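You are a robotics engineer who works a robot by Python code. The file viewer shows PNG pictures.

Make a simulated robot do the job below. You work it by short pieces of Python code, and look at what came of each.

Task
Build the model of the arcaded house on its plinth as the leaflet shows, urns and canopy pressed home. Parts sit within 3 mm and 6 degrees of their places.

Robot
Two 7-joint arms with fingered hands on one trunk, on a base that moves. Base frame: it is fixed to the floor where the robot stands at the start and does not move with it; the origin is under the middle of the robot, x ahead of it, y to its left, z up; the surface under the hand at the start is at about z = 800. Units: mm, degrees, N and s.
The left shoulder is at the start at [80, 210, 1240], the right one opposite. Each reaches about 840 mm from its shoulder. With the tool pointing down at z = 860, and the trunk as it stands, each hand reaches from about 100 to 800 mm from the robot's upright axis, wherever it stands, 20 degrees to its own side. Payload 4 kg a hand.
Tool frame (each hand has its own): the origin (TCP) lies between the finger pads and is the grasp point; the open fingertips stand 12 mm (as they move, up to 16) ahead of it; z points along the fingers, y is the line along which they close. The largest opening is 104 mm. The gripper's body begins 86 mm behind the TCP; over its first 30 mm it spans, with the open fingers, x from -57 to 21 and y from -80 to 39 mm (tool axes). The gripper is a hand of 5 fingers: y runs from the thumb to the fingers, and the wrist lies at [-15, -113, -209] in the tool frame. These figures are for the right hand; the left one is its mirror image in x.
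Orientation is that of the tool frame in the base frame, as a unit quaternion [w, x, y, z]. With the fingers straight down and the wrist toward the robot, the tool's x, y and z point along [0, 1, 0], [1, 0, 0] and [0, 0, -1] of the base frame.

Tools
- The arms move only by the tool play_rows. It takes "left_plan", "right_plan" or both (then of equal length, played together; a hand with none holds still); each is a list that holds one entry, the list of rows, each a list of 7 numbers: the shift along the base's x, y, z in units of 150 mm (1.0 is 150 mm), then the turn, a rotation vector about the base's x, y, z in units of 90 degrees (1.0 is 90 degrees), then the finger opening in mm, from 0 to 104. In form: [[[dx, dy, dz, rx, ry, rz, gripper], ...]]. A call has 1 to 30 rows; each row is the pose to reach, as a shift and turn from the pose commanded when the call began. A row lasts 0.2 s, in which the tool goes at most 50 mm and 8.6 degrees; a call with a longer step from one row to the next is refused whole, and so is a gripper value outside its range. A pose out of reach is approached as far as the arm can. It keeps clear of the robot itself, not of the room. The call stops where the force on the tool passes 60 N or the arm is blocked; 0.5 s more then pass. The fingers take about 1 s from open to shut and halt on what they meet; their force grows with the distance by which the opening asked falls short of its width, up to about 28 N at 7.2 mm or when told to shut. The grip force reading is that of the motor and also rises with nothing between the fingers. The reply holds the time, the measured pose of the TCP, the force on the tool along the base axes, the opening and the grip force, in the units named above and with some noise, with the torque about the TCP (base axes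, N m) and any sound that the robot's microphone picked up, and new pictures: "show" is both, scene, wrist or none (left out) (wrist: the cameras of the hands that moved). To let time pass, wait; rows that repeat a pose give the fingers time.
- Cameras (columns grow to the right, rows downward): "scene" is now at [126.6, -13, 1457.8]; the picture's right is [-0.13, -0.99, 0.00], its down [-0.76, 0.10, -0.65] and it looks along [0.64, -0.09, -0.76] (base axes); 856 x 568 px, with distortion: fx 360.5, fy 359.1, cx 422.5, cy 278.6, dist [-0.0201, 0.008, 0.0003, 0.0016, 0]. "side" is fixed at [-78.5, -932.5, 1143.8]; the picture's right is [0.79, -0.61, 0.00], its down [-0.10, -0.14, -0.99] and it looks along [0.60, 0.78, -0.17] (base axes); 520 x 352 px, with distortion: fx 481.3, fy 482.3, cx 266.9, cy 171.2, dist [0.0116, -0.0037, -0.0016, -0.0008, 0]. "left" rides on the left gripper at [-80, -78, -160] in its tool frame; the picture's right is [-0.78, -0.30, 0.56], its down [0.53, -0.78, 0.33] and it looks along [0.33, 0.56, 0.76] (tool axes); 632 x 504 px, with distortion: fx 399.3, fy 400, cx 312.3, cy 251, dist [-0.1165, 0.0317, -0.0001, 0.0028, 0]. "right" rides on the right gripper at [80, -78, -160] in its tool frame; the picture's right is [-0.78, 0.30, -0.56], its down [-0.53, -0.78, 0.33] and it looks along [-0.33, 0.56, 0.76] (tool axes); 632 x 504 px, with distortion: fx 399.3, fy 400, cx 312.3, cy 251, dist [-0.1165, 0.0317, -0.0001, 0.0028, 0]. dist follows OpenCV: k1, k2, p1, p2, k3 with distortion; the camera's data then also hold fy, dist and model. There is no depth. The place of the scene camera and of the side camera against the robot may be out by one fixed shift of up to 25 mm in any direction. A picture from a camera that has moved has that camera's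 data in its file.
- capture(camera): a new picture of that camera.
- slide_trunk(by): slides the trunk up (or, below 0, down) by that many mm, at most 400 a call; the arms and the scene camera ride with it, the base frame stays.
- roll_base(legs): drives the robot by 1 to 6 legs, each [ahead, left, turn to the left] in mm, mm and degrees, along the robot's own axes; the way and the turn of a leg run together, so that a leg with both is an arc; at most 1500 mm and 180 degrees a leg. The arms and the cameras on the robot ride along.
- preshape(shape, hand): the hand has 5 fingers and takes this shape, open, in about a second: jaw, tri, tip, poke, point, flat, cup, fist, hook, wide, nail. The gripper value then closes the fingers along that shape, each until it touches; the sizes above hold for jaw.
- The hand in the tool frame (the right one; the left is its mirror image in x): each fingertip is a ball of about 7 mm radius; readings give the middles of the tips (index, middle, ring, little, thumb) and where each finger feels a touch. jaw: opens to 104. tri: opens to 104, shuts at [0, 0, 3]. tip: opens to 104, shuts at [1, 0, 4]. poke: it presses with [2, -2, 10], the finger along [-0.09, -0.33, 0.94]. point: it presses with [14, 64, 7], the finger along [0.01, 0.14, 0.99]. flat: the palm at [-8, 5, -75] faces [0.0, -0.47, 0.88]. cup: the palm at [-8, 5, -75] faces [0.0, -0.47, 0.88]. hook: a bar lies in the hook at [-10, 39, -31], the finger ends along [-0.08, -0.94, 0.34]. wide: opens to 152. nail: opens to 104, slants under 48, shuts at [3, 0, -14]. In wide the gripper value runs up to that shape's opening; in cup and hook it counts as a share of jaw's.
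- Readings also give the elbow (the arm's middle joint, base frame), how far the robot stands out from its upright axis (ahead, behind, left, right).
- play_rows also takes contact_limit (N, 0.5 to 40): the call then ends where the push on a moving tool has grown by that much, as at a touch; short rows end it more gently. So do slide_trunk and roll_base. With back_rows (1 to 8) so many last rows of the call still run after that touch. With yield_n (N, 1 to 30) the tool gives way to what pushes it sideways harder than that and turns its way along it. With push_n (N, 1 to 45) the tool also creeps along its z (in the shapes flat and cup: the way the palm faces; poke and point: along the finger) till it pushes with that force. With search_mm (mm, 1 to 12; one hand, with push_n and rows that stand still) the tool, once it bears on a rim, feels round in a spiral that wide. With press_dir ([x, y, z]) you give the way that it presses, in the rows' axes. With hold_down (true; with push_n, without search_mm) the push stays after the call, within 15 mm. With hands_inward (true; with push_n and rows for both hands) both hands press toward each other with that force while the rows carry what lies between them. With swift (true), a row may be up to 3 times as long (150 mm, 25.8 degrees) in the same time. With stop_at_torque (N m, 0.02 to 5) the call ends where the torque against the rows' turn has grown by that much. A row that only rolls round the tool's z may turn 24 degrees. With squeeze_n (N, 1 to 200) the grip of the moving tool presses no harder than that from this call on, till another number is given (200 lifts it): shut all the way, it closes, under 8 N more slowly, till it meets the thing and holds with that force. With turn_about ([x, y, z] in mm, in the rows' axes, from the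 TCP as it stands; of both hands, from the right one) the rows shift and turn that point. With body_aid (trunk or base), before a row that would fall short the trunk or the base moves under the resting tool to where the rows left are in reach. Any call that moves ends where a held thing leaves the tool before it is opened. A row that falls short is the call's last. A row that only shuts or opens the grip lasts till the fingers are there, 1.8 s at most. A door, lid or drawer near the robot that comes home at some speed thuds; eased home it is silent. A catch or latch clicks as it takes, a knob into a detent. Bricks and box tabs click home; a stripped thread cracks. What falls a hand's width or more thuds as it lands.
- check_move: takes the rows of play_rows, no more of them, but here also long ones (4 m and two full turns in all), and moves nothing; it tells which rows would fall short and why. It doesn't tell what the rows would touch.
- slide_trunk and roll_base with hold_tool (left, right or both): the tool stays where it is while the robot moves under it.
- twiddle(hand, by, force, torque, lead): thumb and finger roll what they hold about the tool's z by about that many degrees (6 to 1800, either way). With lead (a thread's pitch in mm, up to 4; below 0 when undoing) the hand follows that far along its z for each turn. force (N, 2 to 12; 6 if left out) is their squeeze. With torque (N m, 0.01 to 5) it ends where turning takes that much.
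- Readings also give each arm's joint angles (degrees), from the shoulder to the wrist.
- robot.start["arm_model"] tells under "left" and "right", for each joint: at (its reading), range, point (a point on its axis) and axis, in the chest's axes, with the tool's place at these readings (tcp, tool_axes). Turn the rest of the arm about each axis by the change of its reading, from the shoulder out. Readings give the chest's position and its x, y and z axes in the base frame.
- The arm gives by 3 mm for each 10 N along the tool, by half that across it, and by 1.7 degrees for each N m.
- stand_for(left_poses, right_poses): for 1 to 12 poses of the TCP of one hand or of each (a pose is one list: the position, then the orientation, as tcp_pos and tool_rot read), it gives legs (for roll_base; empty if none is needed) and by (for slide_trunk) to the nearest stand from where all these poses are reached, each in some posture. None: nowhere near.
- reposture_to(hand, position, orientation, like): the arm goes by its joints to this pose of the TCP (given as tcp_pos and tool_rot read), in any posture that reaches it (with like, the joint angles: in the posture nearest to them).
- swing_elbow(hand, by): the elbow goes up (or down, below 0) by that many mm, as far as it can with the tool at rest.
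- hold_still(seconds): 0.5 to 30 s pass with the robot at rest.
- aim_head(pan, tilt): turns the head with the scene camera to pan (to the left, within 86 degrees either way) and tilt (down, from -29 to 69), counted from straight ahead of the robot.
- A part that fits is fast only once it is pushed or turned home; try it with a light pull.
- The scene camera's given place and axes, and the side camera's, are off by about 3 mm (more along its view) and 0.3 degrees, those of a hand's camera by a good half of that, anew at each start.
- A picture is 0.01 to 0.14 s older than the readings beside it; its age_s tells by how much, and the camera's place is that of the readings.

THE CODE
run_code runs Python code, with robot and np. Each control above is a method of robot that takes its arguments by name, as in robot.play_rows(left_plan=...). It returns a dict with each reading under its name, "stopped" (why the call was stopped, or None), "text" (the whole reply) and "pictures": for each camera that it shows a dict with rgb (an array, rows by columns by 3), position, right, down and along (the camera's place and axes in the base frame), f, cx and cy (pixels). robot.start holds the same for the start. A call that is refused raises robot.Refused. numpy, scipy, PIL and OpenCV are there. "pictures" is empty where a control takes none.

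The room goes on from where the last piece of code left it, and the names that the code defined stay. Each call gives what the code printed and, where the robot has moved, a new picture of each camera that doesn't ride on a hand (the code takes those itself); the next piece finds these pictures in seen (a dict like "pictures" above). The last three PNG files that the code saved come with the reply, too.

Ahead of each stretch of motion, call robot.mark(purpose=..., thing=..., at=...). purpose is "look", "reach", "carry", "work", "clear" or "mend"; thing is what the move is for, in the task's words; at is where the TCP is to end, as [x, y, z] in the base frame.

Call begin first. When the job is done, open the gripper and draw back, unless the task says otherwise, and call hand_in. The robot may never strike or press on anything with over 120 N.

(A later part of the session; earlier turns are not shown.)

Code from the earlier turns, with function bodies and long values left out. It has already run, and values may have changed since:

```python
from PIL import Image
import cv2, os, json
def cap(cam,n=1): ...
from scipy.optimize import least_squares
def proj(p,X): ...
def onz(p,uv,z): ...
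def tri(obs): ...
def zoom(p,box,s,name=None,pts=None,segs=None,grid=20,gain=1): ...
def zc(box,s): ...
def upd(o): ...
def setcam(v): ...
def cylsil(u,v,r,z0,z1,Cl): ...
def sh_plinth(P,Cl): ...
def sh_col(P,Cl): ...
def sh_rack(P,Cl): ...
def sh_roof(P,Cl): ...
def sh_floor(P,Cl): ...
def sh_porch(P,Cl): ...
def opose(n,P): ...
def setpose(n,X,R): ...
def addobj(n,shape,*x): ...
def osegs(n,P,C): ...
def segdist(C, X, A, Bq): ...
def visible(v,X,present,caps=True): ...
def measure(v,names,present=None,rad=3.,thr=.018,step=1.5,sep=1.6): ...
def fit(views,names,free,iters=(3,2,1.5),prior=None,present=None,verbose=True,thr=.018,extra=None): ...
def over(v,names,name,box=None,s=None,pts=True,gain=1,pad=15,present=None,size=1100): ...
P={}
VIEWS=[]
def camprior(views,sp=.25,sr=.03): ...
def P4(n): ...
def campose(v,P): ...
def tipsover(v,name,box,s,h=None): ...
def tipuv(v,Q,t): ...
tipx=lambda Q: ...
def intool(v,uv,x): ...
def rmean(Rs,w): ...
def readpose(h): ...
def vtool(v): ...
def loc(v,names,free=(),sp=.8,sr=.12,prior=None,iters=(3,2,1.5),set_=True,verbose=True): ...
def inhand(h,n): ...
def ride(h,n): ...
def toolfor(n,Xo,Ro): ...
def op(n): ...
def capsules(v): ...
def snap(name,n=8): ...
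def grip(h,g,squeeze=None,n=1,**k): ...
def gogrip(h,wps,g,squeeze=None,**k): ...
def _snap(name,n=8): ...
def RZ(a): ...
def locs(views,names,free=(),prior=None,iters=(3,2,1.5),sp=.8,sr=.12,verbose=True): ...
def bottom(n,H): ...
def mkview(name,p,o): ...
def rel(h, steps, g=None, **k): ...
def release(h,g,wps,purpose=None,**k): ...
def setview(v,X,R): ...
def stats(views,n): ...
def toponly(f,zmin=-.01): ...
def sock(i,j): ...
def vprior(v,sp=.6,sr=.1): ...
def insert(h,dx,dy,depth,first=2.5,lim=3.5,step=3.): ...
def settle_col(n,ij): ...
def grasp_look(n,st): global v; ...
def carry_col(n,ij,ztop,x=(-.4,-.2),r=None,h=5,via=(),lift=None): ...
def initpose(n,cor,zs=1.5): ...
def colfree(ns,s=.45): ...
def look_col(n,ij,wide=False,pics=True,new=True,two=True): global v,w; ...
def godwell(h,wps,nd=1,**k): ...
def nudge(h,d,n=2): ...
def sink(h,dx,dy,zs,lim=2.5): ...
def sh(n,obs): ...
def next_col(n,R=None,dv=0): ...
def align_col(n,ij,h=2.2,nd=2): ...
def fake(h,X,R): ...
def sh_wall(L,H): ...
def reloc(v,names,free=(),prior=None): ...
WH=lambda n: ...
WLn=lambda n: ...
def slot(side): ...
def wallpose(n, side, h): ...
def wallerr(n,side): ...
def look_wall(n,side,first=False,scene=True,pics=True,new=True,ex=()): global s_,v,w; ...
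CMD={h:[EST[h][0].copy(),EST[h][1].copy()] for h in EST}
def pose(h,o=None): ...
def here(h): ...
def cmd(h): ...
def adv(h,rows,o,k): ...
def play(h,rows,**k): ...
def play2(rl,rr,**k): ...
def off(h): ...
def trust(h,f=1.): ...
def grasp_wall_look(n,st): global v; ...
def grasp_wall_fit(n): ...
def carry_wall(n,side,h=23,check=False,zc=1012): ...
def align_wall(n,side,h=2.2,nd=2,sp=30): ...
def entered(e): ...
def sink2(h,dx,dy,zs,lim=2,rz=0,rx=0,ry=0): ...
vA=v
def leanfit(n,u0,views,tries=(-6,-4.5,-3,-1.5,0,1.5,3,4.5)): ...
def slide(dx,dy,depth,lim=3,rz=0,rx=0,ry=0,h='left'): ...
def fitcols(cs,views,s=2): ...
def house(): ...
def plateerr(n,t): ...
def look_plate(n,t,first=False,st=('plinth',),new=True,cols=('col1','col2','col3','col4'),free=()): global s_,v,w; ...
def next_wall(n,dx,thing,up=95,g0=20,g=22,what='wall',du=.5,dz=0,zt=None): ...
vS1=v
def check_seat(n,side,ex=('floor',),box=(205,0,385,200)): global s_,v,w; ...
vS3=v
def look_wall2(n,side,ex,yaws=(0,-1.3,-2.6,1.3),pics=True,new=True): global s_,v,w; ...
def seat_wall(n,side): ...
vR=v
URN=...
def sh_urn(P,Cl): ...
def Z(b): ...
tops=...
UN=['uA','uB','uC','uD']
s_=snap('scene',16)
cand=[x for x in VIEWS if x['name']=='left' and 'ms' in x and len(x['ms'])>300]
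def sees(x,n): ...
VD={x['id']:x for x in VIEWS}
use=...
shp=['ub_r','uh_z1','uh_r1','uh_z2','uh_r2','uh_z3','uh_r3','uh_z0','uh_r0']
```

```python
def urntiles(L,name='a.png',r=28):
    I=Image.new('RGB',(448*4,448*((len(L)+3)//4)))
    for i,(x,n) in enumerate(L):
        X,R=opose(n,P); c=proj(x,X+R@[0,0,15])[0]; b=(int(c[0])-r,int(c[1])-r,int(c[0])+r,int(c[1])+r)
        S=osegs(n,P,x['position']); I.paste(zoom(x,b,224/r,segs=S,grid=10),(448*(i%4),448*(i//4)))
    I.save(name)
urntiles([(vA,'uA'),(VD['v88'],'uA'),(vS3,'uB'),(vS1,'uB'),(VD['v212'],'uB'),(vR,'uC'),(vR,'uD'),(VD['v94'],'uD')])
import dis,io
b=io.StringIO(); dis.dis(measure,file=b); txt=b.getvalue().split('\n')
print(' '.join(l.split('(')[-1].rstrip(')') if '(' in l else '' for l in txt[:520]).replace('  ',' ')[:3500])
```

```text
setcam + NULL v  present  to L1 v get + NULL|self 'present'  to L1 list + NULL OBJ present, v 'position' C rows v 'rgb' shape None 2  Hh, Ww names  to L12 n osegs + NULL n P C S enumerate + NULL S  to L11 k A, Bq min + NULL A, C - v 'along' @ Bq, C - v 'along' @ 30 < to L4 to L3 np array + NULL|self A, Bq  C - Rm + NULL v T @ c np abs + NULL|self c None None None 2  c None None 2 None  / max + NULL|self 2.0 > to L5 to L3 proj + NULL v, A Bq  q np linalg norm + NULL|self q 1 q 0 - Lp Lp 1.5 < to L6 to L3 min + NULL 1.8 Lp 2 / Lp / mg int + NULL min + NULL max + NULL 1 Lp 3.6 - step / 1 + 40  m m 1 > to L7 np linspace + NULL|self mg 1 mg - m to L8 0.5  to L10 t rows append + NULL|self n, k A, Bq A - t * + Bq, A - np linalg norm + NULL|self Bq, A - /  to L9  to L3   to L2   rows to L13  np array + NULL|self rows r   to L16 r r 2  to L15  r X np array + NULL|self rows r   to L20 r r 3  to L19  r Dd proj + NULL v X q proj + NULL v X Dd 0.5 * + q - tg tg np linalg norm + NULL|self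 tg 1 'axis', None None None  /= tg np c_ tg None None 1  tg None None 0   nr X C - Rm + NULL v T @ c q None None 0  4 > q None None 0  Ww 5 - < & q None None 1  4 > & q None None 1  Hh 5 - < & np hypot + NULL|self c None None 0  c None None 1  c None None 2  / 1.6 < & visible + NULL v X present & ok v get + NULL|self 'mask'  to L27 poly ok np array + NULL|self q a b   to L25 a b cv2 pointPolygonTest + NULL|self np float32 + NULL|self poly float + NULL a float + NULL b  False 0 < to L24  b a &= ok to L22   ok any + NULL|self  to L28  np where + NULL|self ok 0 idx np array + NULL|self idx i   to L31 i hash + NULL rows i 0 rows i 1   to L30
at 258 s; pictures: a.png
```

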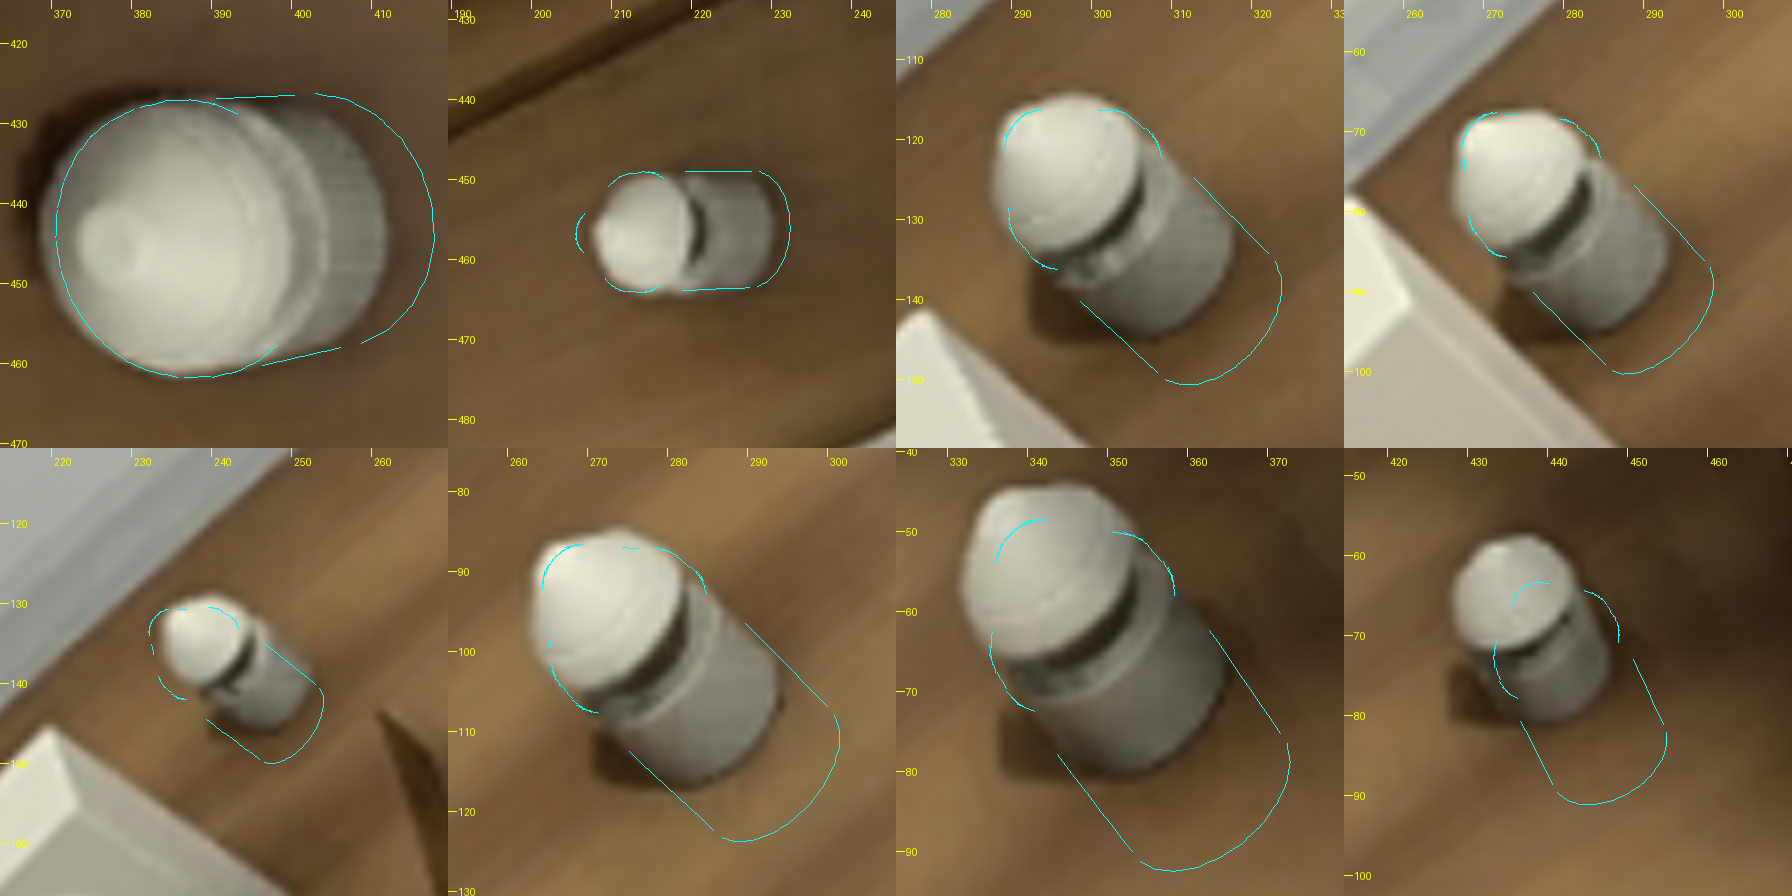

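```python
P.update(ub_r=7.5,ub_h=11.,uh_z0=15.,uh_r0=6.5,uh_z1=16.5,uh_r1=7.6,uh_z2=18.5,uh_r2=7.4,uh_z3=24.,uh_r3=2.5)
def urn_pts(n,x):
    X,R=opose(n,P); Cl=R.T@(x['position']-X); d=Cl-[0,0,12]; d/=np.linalg.norm(d); e1=np.cross([0,0,1],d); e1/=np.linalg.norm(e1); e2=np.cross(d,e1); az=np.arctan2(Cl[1],Cl[0]); r=P['ub_r']; Q=[];Tg=[]
    al=np.arccos(min(.9,r/np.hypot(Cl[0],Cl[1])))
    for s in (-1,1):
        for z in np.linspace(1,8,6): Q.append((r*np.cos(az+s*al),r*np.sin(az+s*al),z)); Tg.append((0,0,1))
    for t in az+np.radians(np.linspace(-78,78,19)): Q.append((r*np.cos(t),r*np.sin(t),0)); Tg.append((-np.sin(t),np.cos(t),0))
    pr=np.array([(P['uh_z%d'%i],P['uh_r%d'%i]) for i in range(4)])
    for t in np.radians(np.arange(-12,193,6)):
        nn=e1*np.cos(t)+e2*np.sin(t); h=np.hypot(nn[0],nn[1]); sc=pr[:,1]*h+pr[:,0]*nn[2]; wv=np.exp((sc-sc.max())/.12); wv/=wv.sum(); z,rr=wv@pr
        Q.append((rr*nn[0]/h,rr*nn[1]/h,z)); Tg.append(np.cross(nn,d))
    return X+np.array(Q)@R.T,np.array(Tg,float)@R.T
def edge_meas(x,Q,Tg,rad,ok=None,thr=.02):
    q=proj(x,Q); tg=proj(x,Q+Tg*.3)-q; tg/=np.linalg.norm(tg,axis=1)[:,None]; nr=np.c_[-tg[:,1],tg[:,0]]
    s=np.arange(-rad-1,rad+1.01,.25); acc=0
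    for a in (-.7,0,.7):
        G=q[:,None]+nr[:,None]*s[None,:,None]+tg[:,None]*a; acc=acc+cv2.remap(x['lin'],G[...,0].astype('f4'),G[...,1].astype('f4'),cv2.INTER_CUBIC)/3
    g=np.linalg.norm(acc[:,4:]-acc[:,:-4],axis=2); ss=s[2:-2]; out=[]
    for i in range(len(q)):
        if ok is not None and not ok[i]: continue
        if not(3<q[i,0]<x['rgb'].shape[1]-4 and 3<q[i,1]<x['rgb'].shape[0]-4): continue
        gi=g[i]; pk=[j for j in range(1,len(gi)-1) if gi[j]>=gi[j-1] and gi[j]>gi[j+1] and gi[j]>thr]
        if not pk: continue
        j=max(pk,key=lambda j:gi[j]*np.exp(-(ss[j]/rad)**2*.7)); dd=.5*(gi[j-1]-gi[j+1])/(gi[j-1]-2*gi[j]+gi[j+1]-1e-12)
        out.append((i,q[i]+nr[i]*(ss[j]+dd*.25),nr[i],min(1,gi[j]/.1)))
    return out
def ufit(pairs,free,prior=None,iters=(4,3,2,1.5),okf=None,verbose=True,ptsf=None):
    ptsf=ptsf or urn_pts; prior={k:((P[k] if m is None else m),s) for k,(m,s) in (prior or {}).items()}
    for rad in iters:
        M=[]
        for x,n in pairs:
            setcam(x); Q,Tg=ptsf(n,x); m=edge_meas(x,Q,Tg,rad,okf(x,n,Q) if okf else None)
            if m: M.append((x,n,np.array([a[0] for a in m]),np.array([a[1] for a in m]),np.array([a[2] for a in m]),np.array([a[3] for a in m])))
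        def res(p):
            P.update(zip(free,map(float,p))); r=[]
            for x,n,ii,uv,nr,ww in M: r.append(np.sum((proj(x,ptsf(n,x)[0][ii])-uv)*nr,axis=1)*ww/.35)
            r=np.concatenate(r); r=np.sign(r)*np.sqrt(np.log1p(r*r/2)*2)*.6
            return np.r_[r,[(P[k]-m)/s for k,(m,s) in prior.items()]]
        s=least_squares(res,[P[k] for k in free],diff_step=None,x_scale=1.,max_nfev=12); res(s.x)
    if verbose:
        sd=np.sqrt(np.diag(np.linalg.pinv(s.jac.T@s.jac))); print('; '.join('%s %.2f(%.2f)'%(k,P[k],a) for k,a in zip(free,sd)),'|',[(x['id'],len(ii),round(float(np.median(np.abs(np.sum((proj(x,ptsf(n,x)[0][ii])-uv)*nr,axis=1)))),2)) for x,n,ii,uv,nr,ww in M])
    return s.cost
def urntiles(L,name='a.png',r=28,okf=None):
    I=Image.new('RGB',(448*min(4,len(L)),448*((len(L)+3)//4)))
    for i,(x,n) in enumerate(L):
        setcam(x); X,R=opose(n,P); c=proj(x,X+R@[0,0,12])[0]; b=(int(c[0])-r,int(c[1])-r,int(c[0])+r,int(c[1])+r); Q=urn_pts(n,x)[0]
        if okf: Q=Q[okf(x,n,Q)]
        I.paste(zoom(x,b,224/r,pts=Q,grid=10),(448*(i%4),448*(i//4)))
    if name: I.save(name)
    return I
P.update({'uA.u':635.2,'uA.v':216.,'uB.u':930.,'uB.v':34.3,'uC.u':903.,'uC.v':-134.,'uD.u':884.,'uD.v':-190.5})
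for n in UN: ufit([(x,n) for x in use[n]],[n+'.u',n+'.v'],iters=(5,4,3,2))
shp=['ub_r','uh_z1','uh_r1','uh_z2','uh_r2','uh_z3','uh_r3']
ufit([(x,n) for n in UN for x in use[n]],[n+k for n in UN for k in ('.u','.v')]+shp,prior={k:(None,1.5) for k in shp},iters=(2.5,2,1.5))
urntiles([(vA,'uA'),(VD['v88'],'uA'),(vS3,'uB'),(vS1,'uB'),(VD['v212'],'uB'),(vR,'uC'),(vR,'uD'),(VD['v94'],'uD')]);
```

```text
uA.u 635.17(0.05); uA.v 216.25(0.07) | [('v103', 66, 0.46), ('v88', 66, 0.22), ('v3', 66, 0.26)]
uB.u 931.34(0.09); uB.v 34.99(0.05) | [('v153', 66, 0.19), ('v134', 66, 0.71), ('v57', 66, 0.16), ('v94', 66, 0.41), ('v212', 66, 0.63), ('v3', 65, 0.52)]
uC.u 906.16(0.09); uC.v -133.63(0.05) | [('v200', 66, 0.55), ('v57', 66, 0.52), ('v20', 66, 0.46), ('v94', 66, 0.28), ('v212', 66, 0.61), ('v3', 66, 0.24)]
uD.u 887.10(0.16); uD.v -190.96(0.07) | [('v200', 66, 1.05), ('v20', 66, 0.35), ('v94', 66, 0.45), ('v212', 66, 0.82)]
uA.u 635.25(0.05); uA.v 216.36(0.08); uB.u 931.14(0.12); uB.v 35.03(0.05); uC.u 906.16(0.10); uC.v -133.58(0.05); uD.u 886.86(0.17); uD.v -190.89(0.06); ub_r 7.76(0.04); uh_z1 17.09(0.34); uh_r1 7.64(0.04); uh_z2 19.38(0.33); uh_r2 7.06(0.16); uh_z3 22.84(0.40); uh_r3 4.29(0.44) | [('v103', 66, 0.23), ('v88', 66, 0.2), ('v3', 66, 0.24), ('v153', 66, 0.15), ('v134', 65, 0.49), ('v57', 66, 0.23), ('v94', 66, 0.44), ('v212', 66, 0.51), ('v3', 61, 0.41), ('v200', 66, 0.5), ('v57', 65, 0.25), ('v20', 66, 0.37), ('v94', 66, 0.2), ('v212', 66, 0.6), ('v3', 66, 0.16), ('v200', 66, 0.85), ('v20', 66, 0.35), ('v94', 65, 0.35), ('v212', 66, 0.79)]
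at 258 s; pictures: a.png
```

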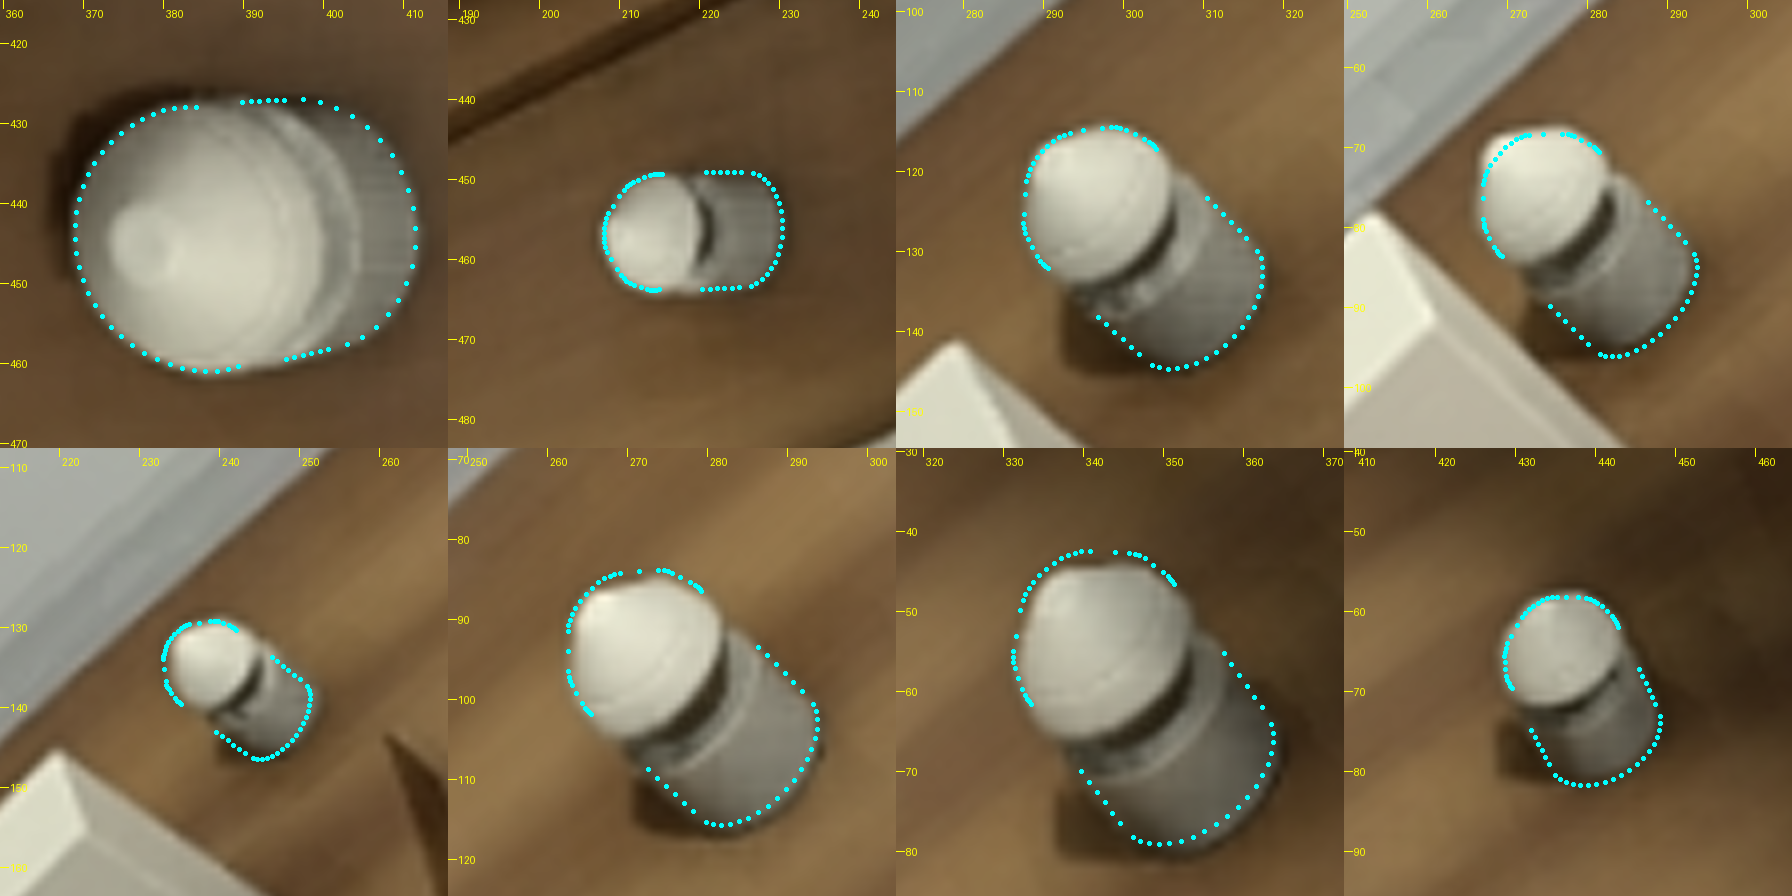

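```python
p0=robot.start['pictures']; print(p0.keys())
Image.fromarray(p0['scene']['rgb']).resize((1712,1136),Image.LANCZOS).save('a.png')
Image.fromarray(s_['rgb']).resize((1712,1136),Image.LANCZOS).save('b.png')
print([(x['id'],x['name'],np.round(x['position']).astype(int).tolist()) for x in VIEWS[:15]])
```

```text
dict_keys(['scene', 'right', 'left', 'side'])
[('v0', 'left', [385, 161, 1220]), ('v1', 'right', [478, -111, 1192]), ('v2', 'right', [287, -339, 1083]), ('v3', 'left', [609, 85, 1269]), ('v4', 'right', [431, -392, 1132]), ('v5', 'scene', [119, 8, 1444]), ('v6', 'scene', [321, -23, 1493]), ('v7', 'side', [73, -930, 1133]), ('v8', 'left', [606, 85, 1271]), ('v9', 'right', [428, -392, 1132]), ('v10', 'scene', [318, -22, 1493]), ('v11', 'side', [71, -929, 1133]), ('v12', 'left', [606, 85, 1270]), ('v13', 'left', [789, 51, 1102]), ('v14', 'left', [788, 51, 1069])]
at 258 s; pictures: a.png, b.png
```

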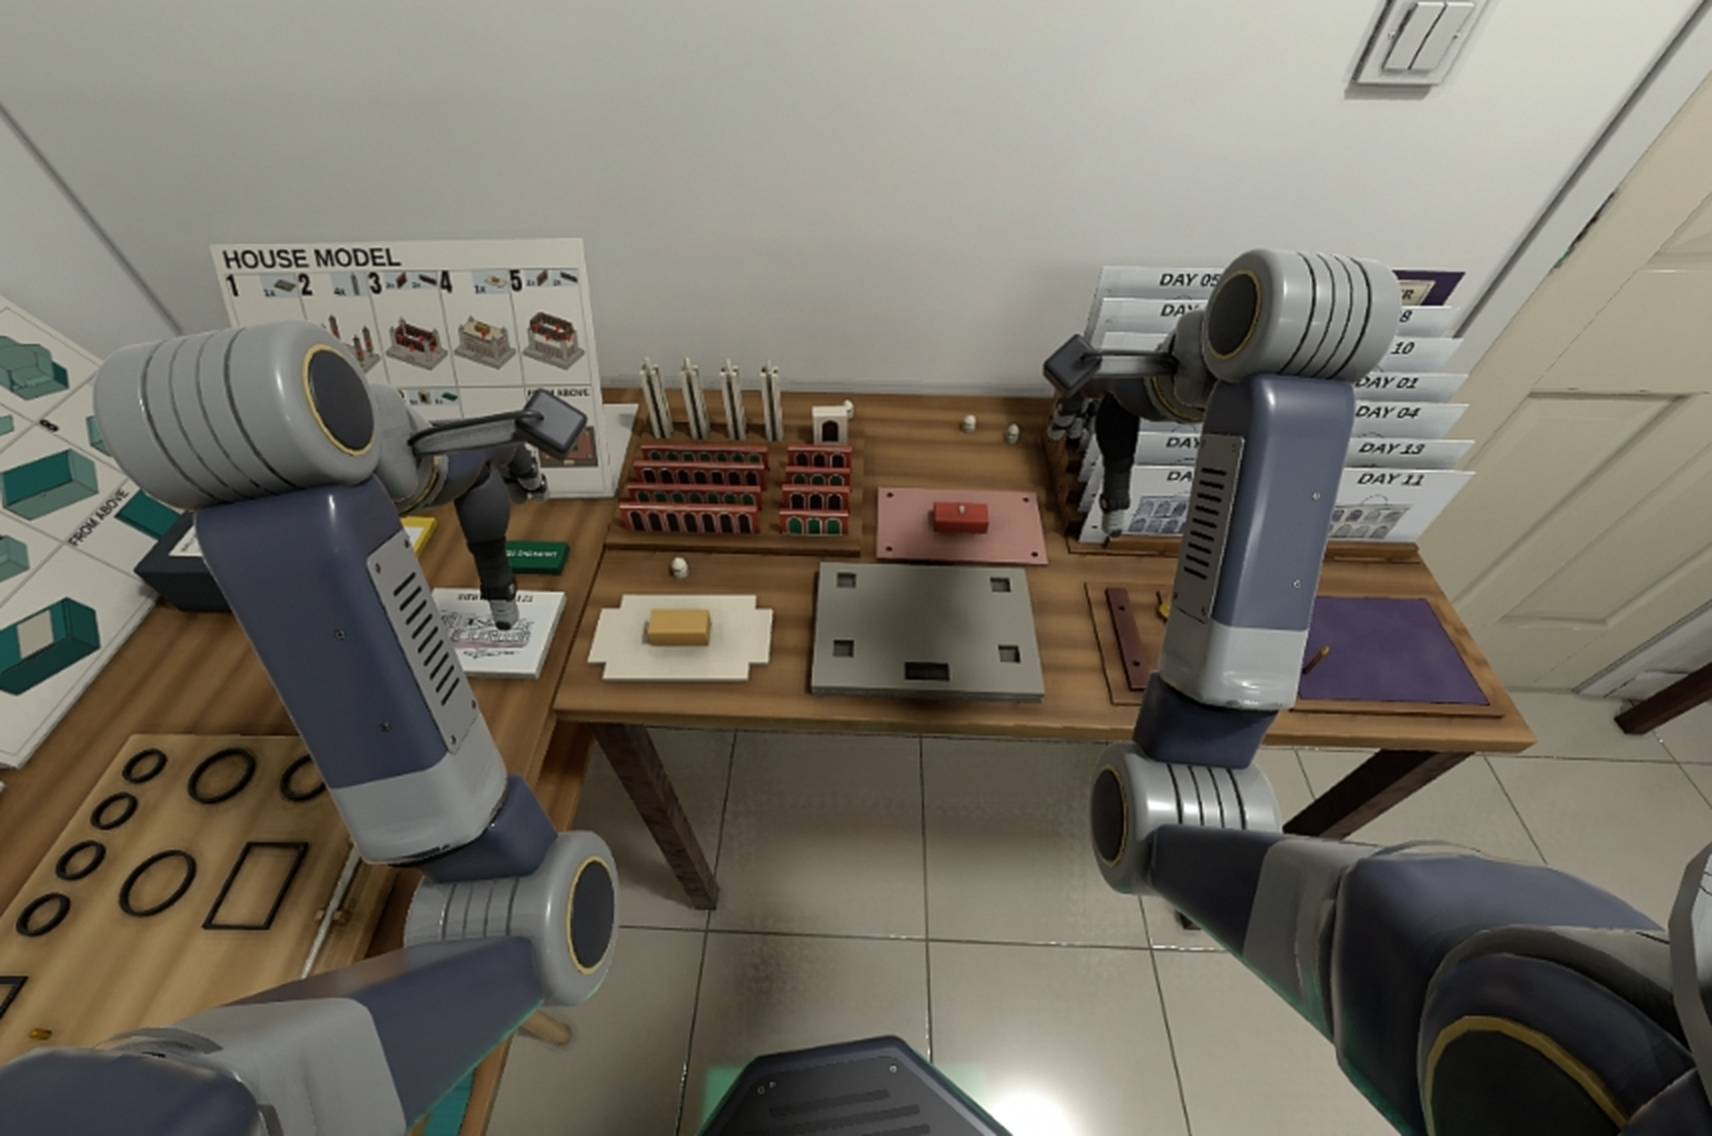

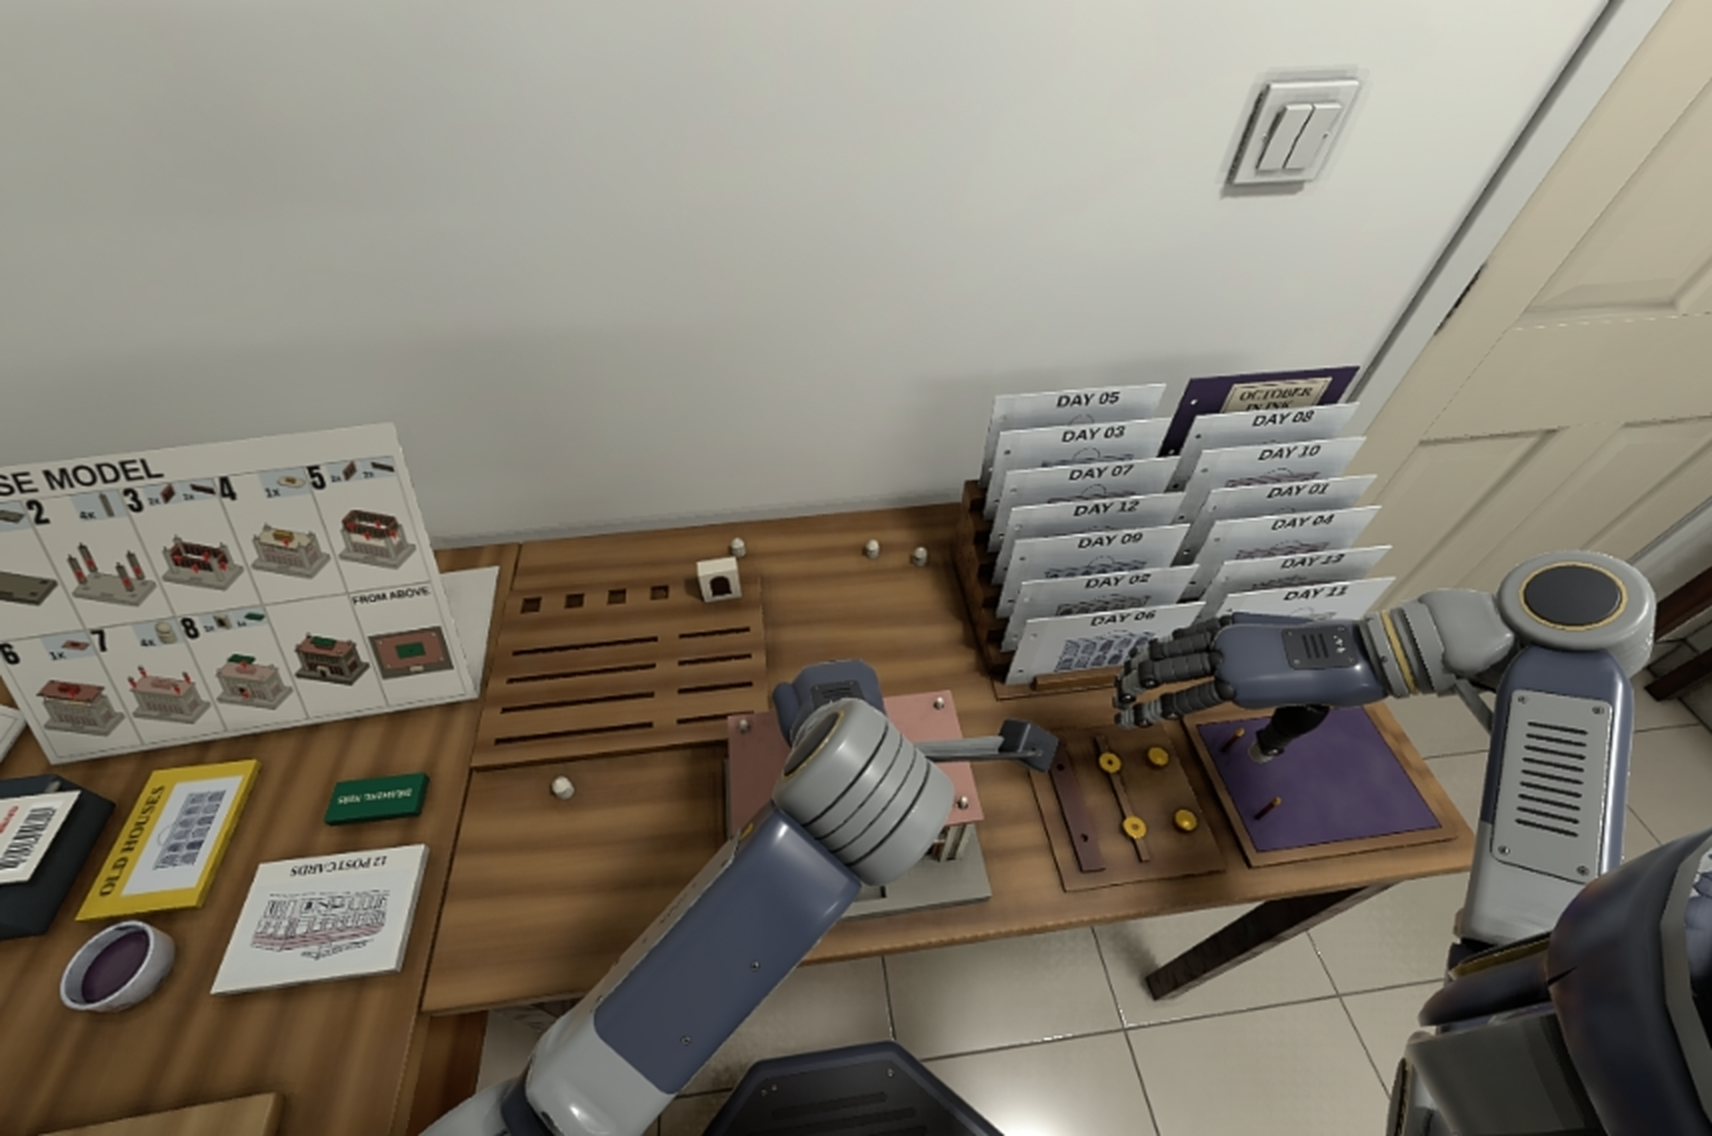

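```python
robot.mark(purpose='look',thing='canopy',at=[float(a) for a in CMD['left'][0]])
o=upd(robot.aim_head(pan=70,tilt=42)); print([l for l in o['text'].split('\n') if l.startswith(('head','chest','robot x','trunk','stands'))])
pL=cap('scene',8); Image.fromarray(pL['rgb']).resize((1712,1136),Image.LANCZOS).save('a.png')
```

```text
['trunk travel left (down, up): [-665.0, 175.0]', 'robot x, y, heading: [196.3, -46.4, -9.2]', 'stands out: [427.0, 270.0, 300.0, 540.0]', 'chest position: [197.3, -47.2, 1290.3]', 'chest axes: [[0.9868, -0.1621, -0.0014], [0.1621, 0.9868, 0.0012], [0.0012, -0.0014, 1.0]]', 'head pan, tilt: [70.0, 41.9]']
at 260 s; pictures: scene, side, a.png
```

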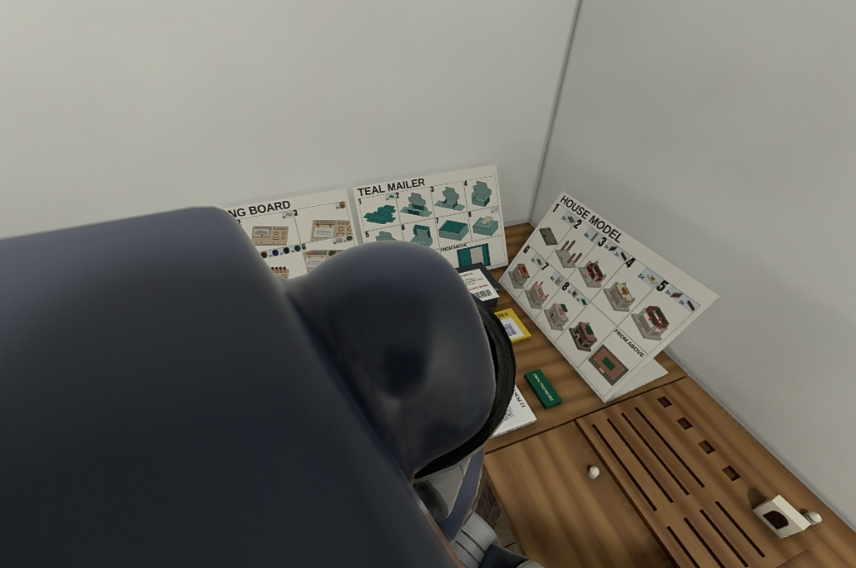

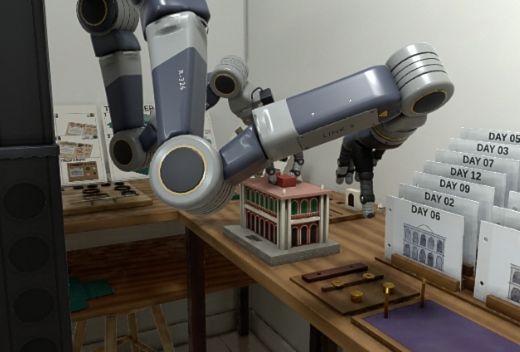

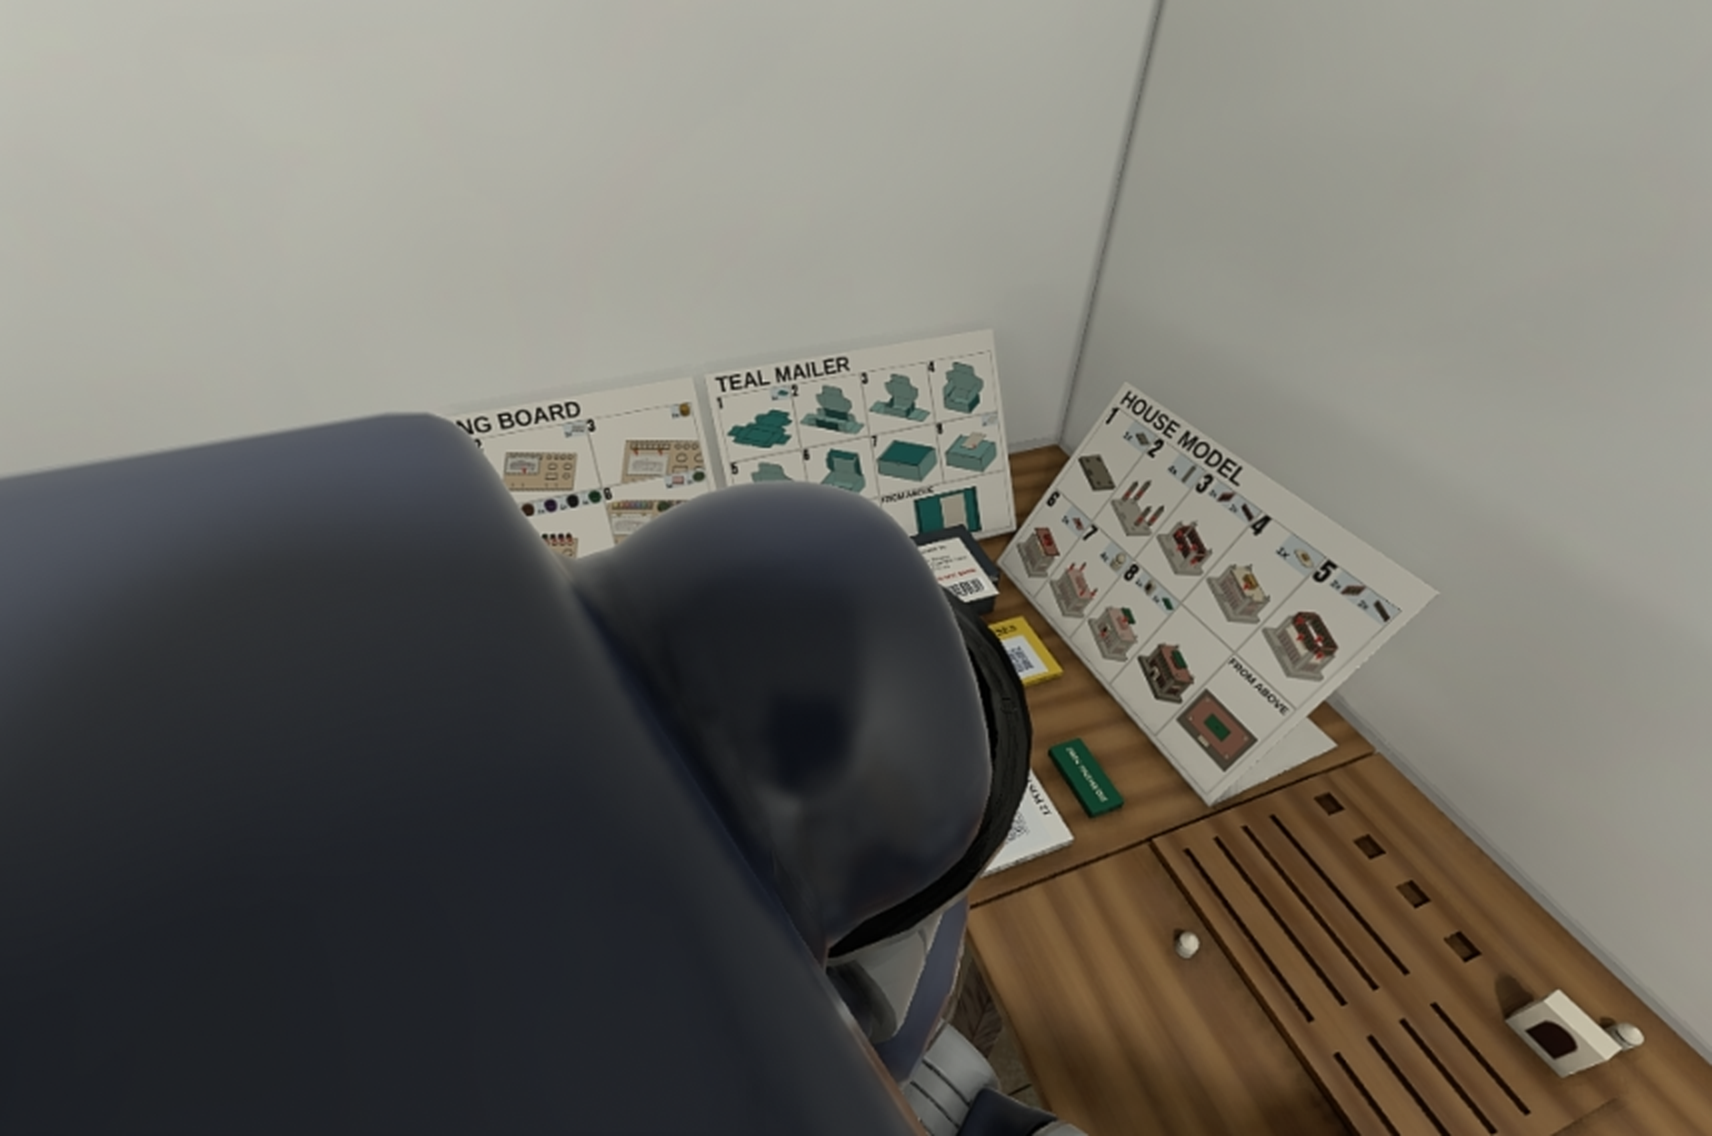

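```python
o=upd(robot.aim_head(pan=-55,tilt=33))
pR=cap('scene',8); Image.fromarray(pR['rgb']).resize((1712,1136),Image.LANCZOS).save('a.png')
```

```text
at 263 s; pictures: scene, side, a.png
```

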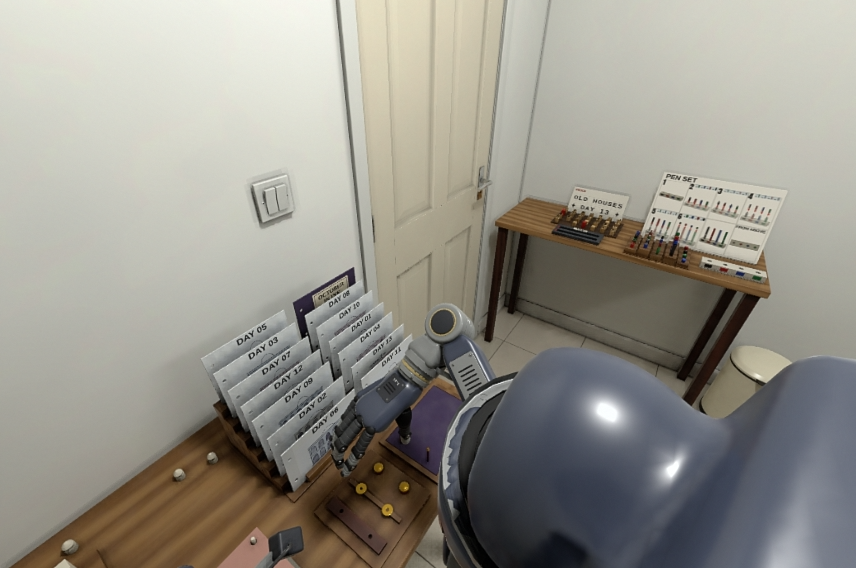

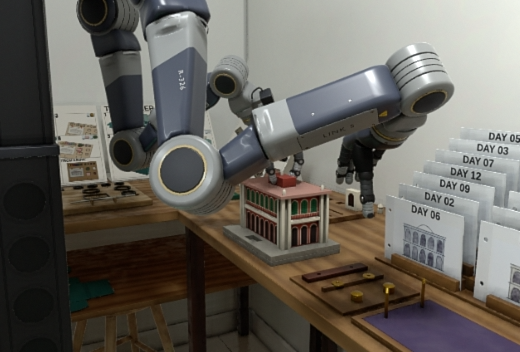

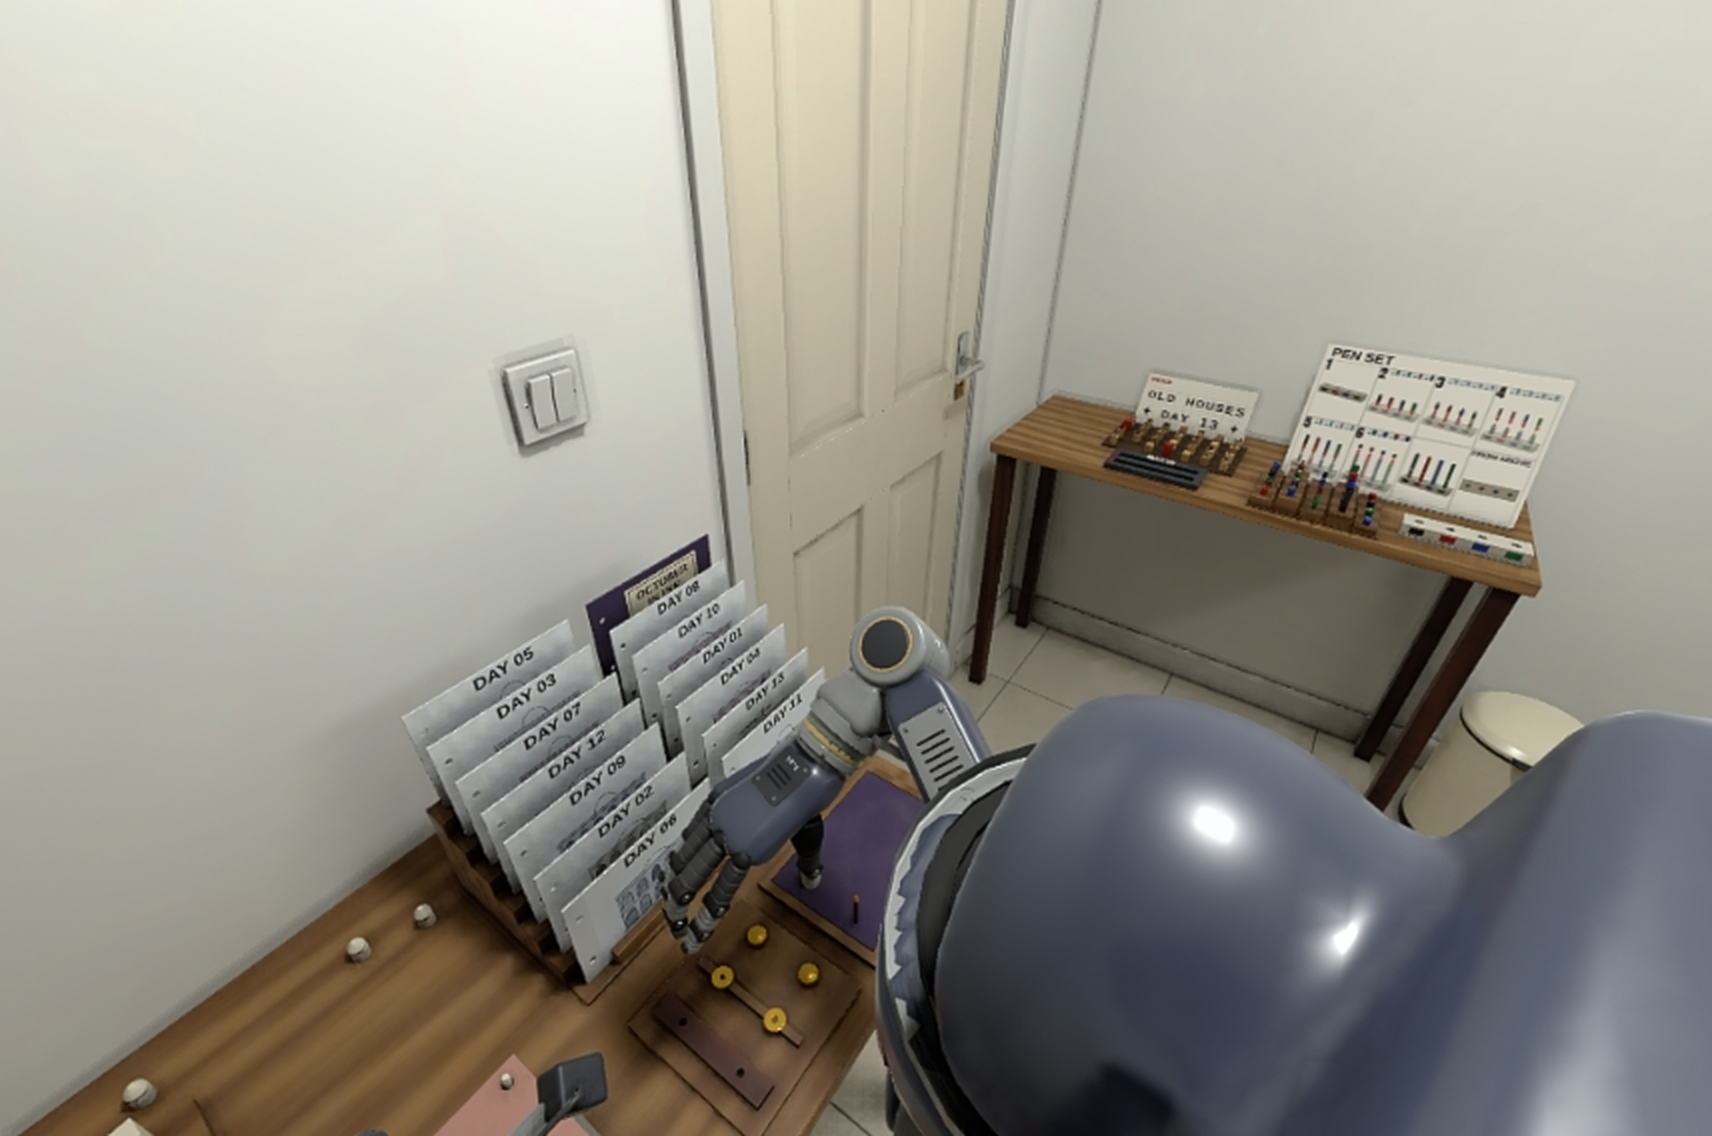

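```python
o=upd(robot.aim_head(pan=-7.6,tilt=49.6))
zoom(pR,(480,160,800,320),5.5,'a.png',gain=1.2)
sd=cap('side',16); zoom(sd,(50,90,270,352),4.5,'b.png',gain=1.5)
zoom(p0['side'],(0,60,300,352),4,'c.png',gain=1.5)
```

```text
at 264 s; pictures: scene, side, a.png, b.png, c.png
```

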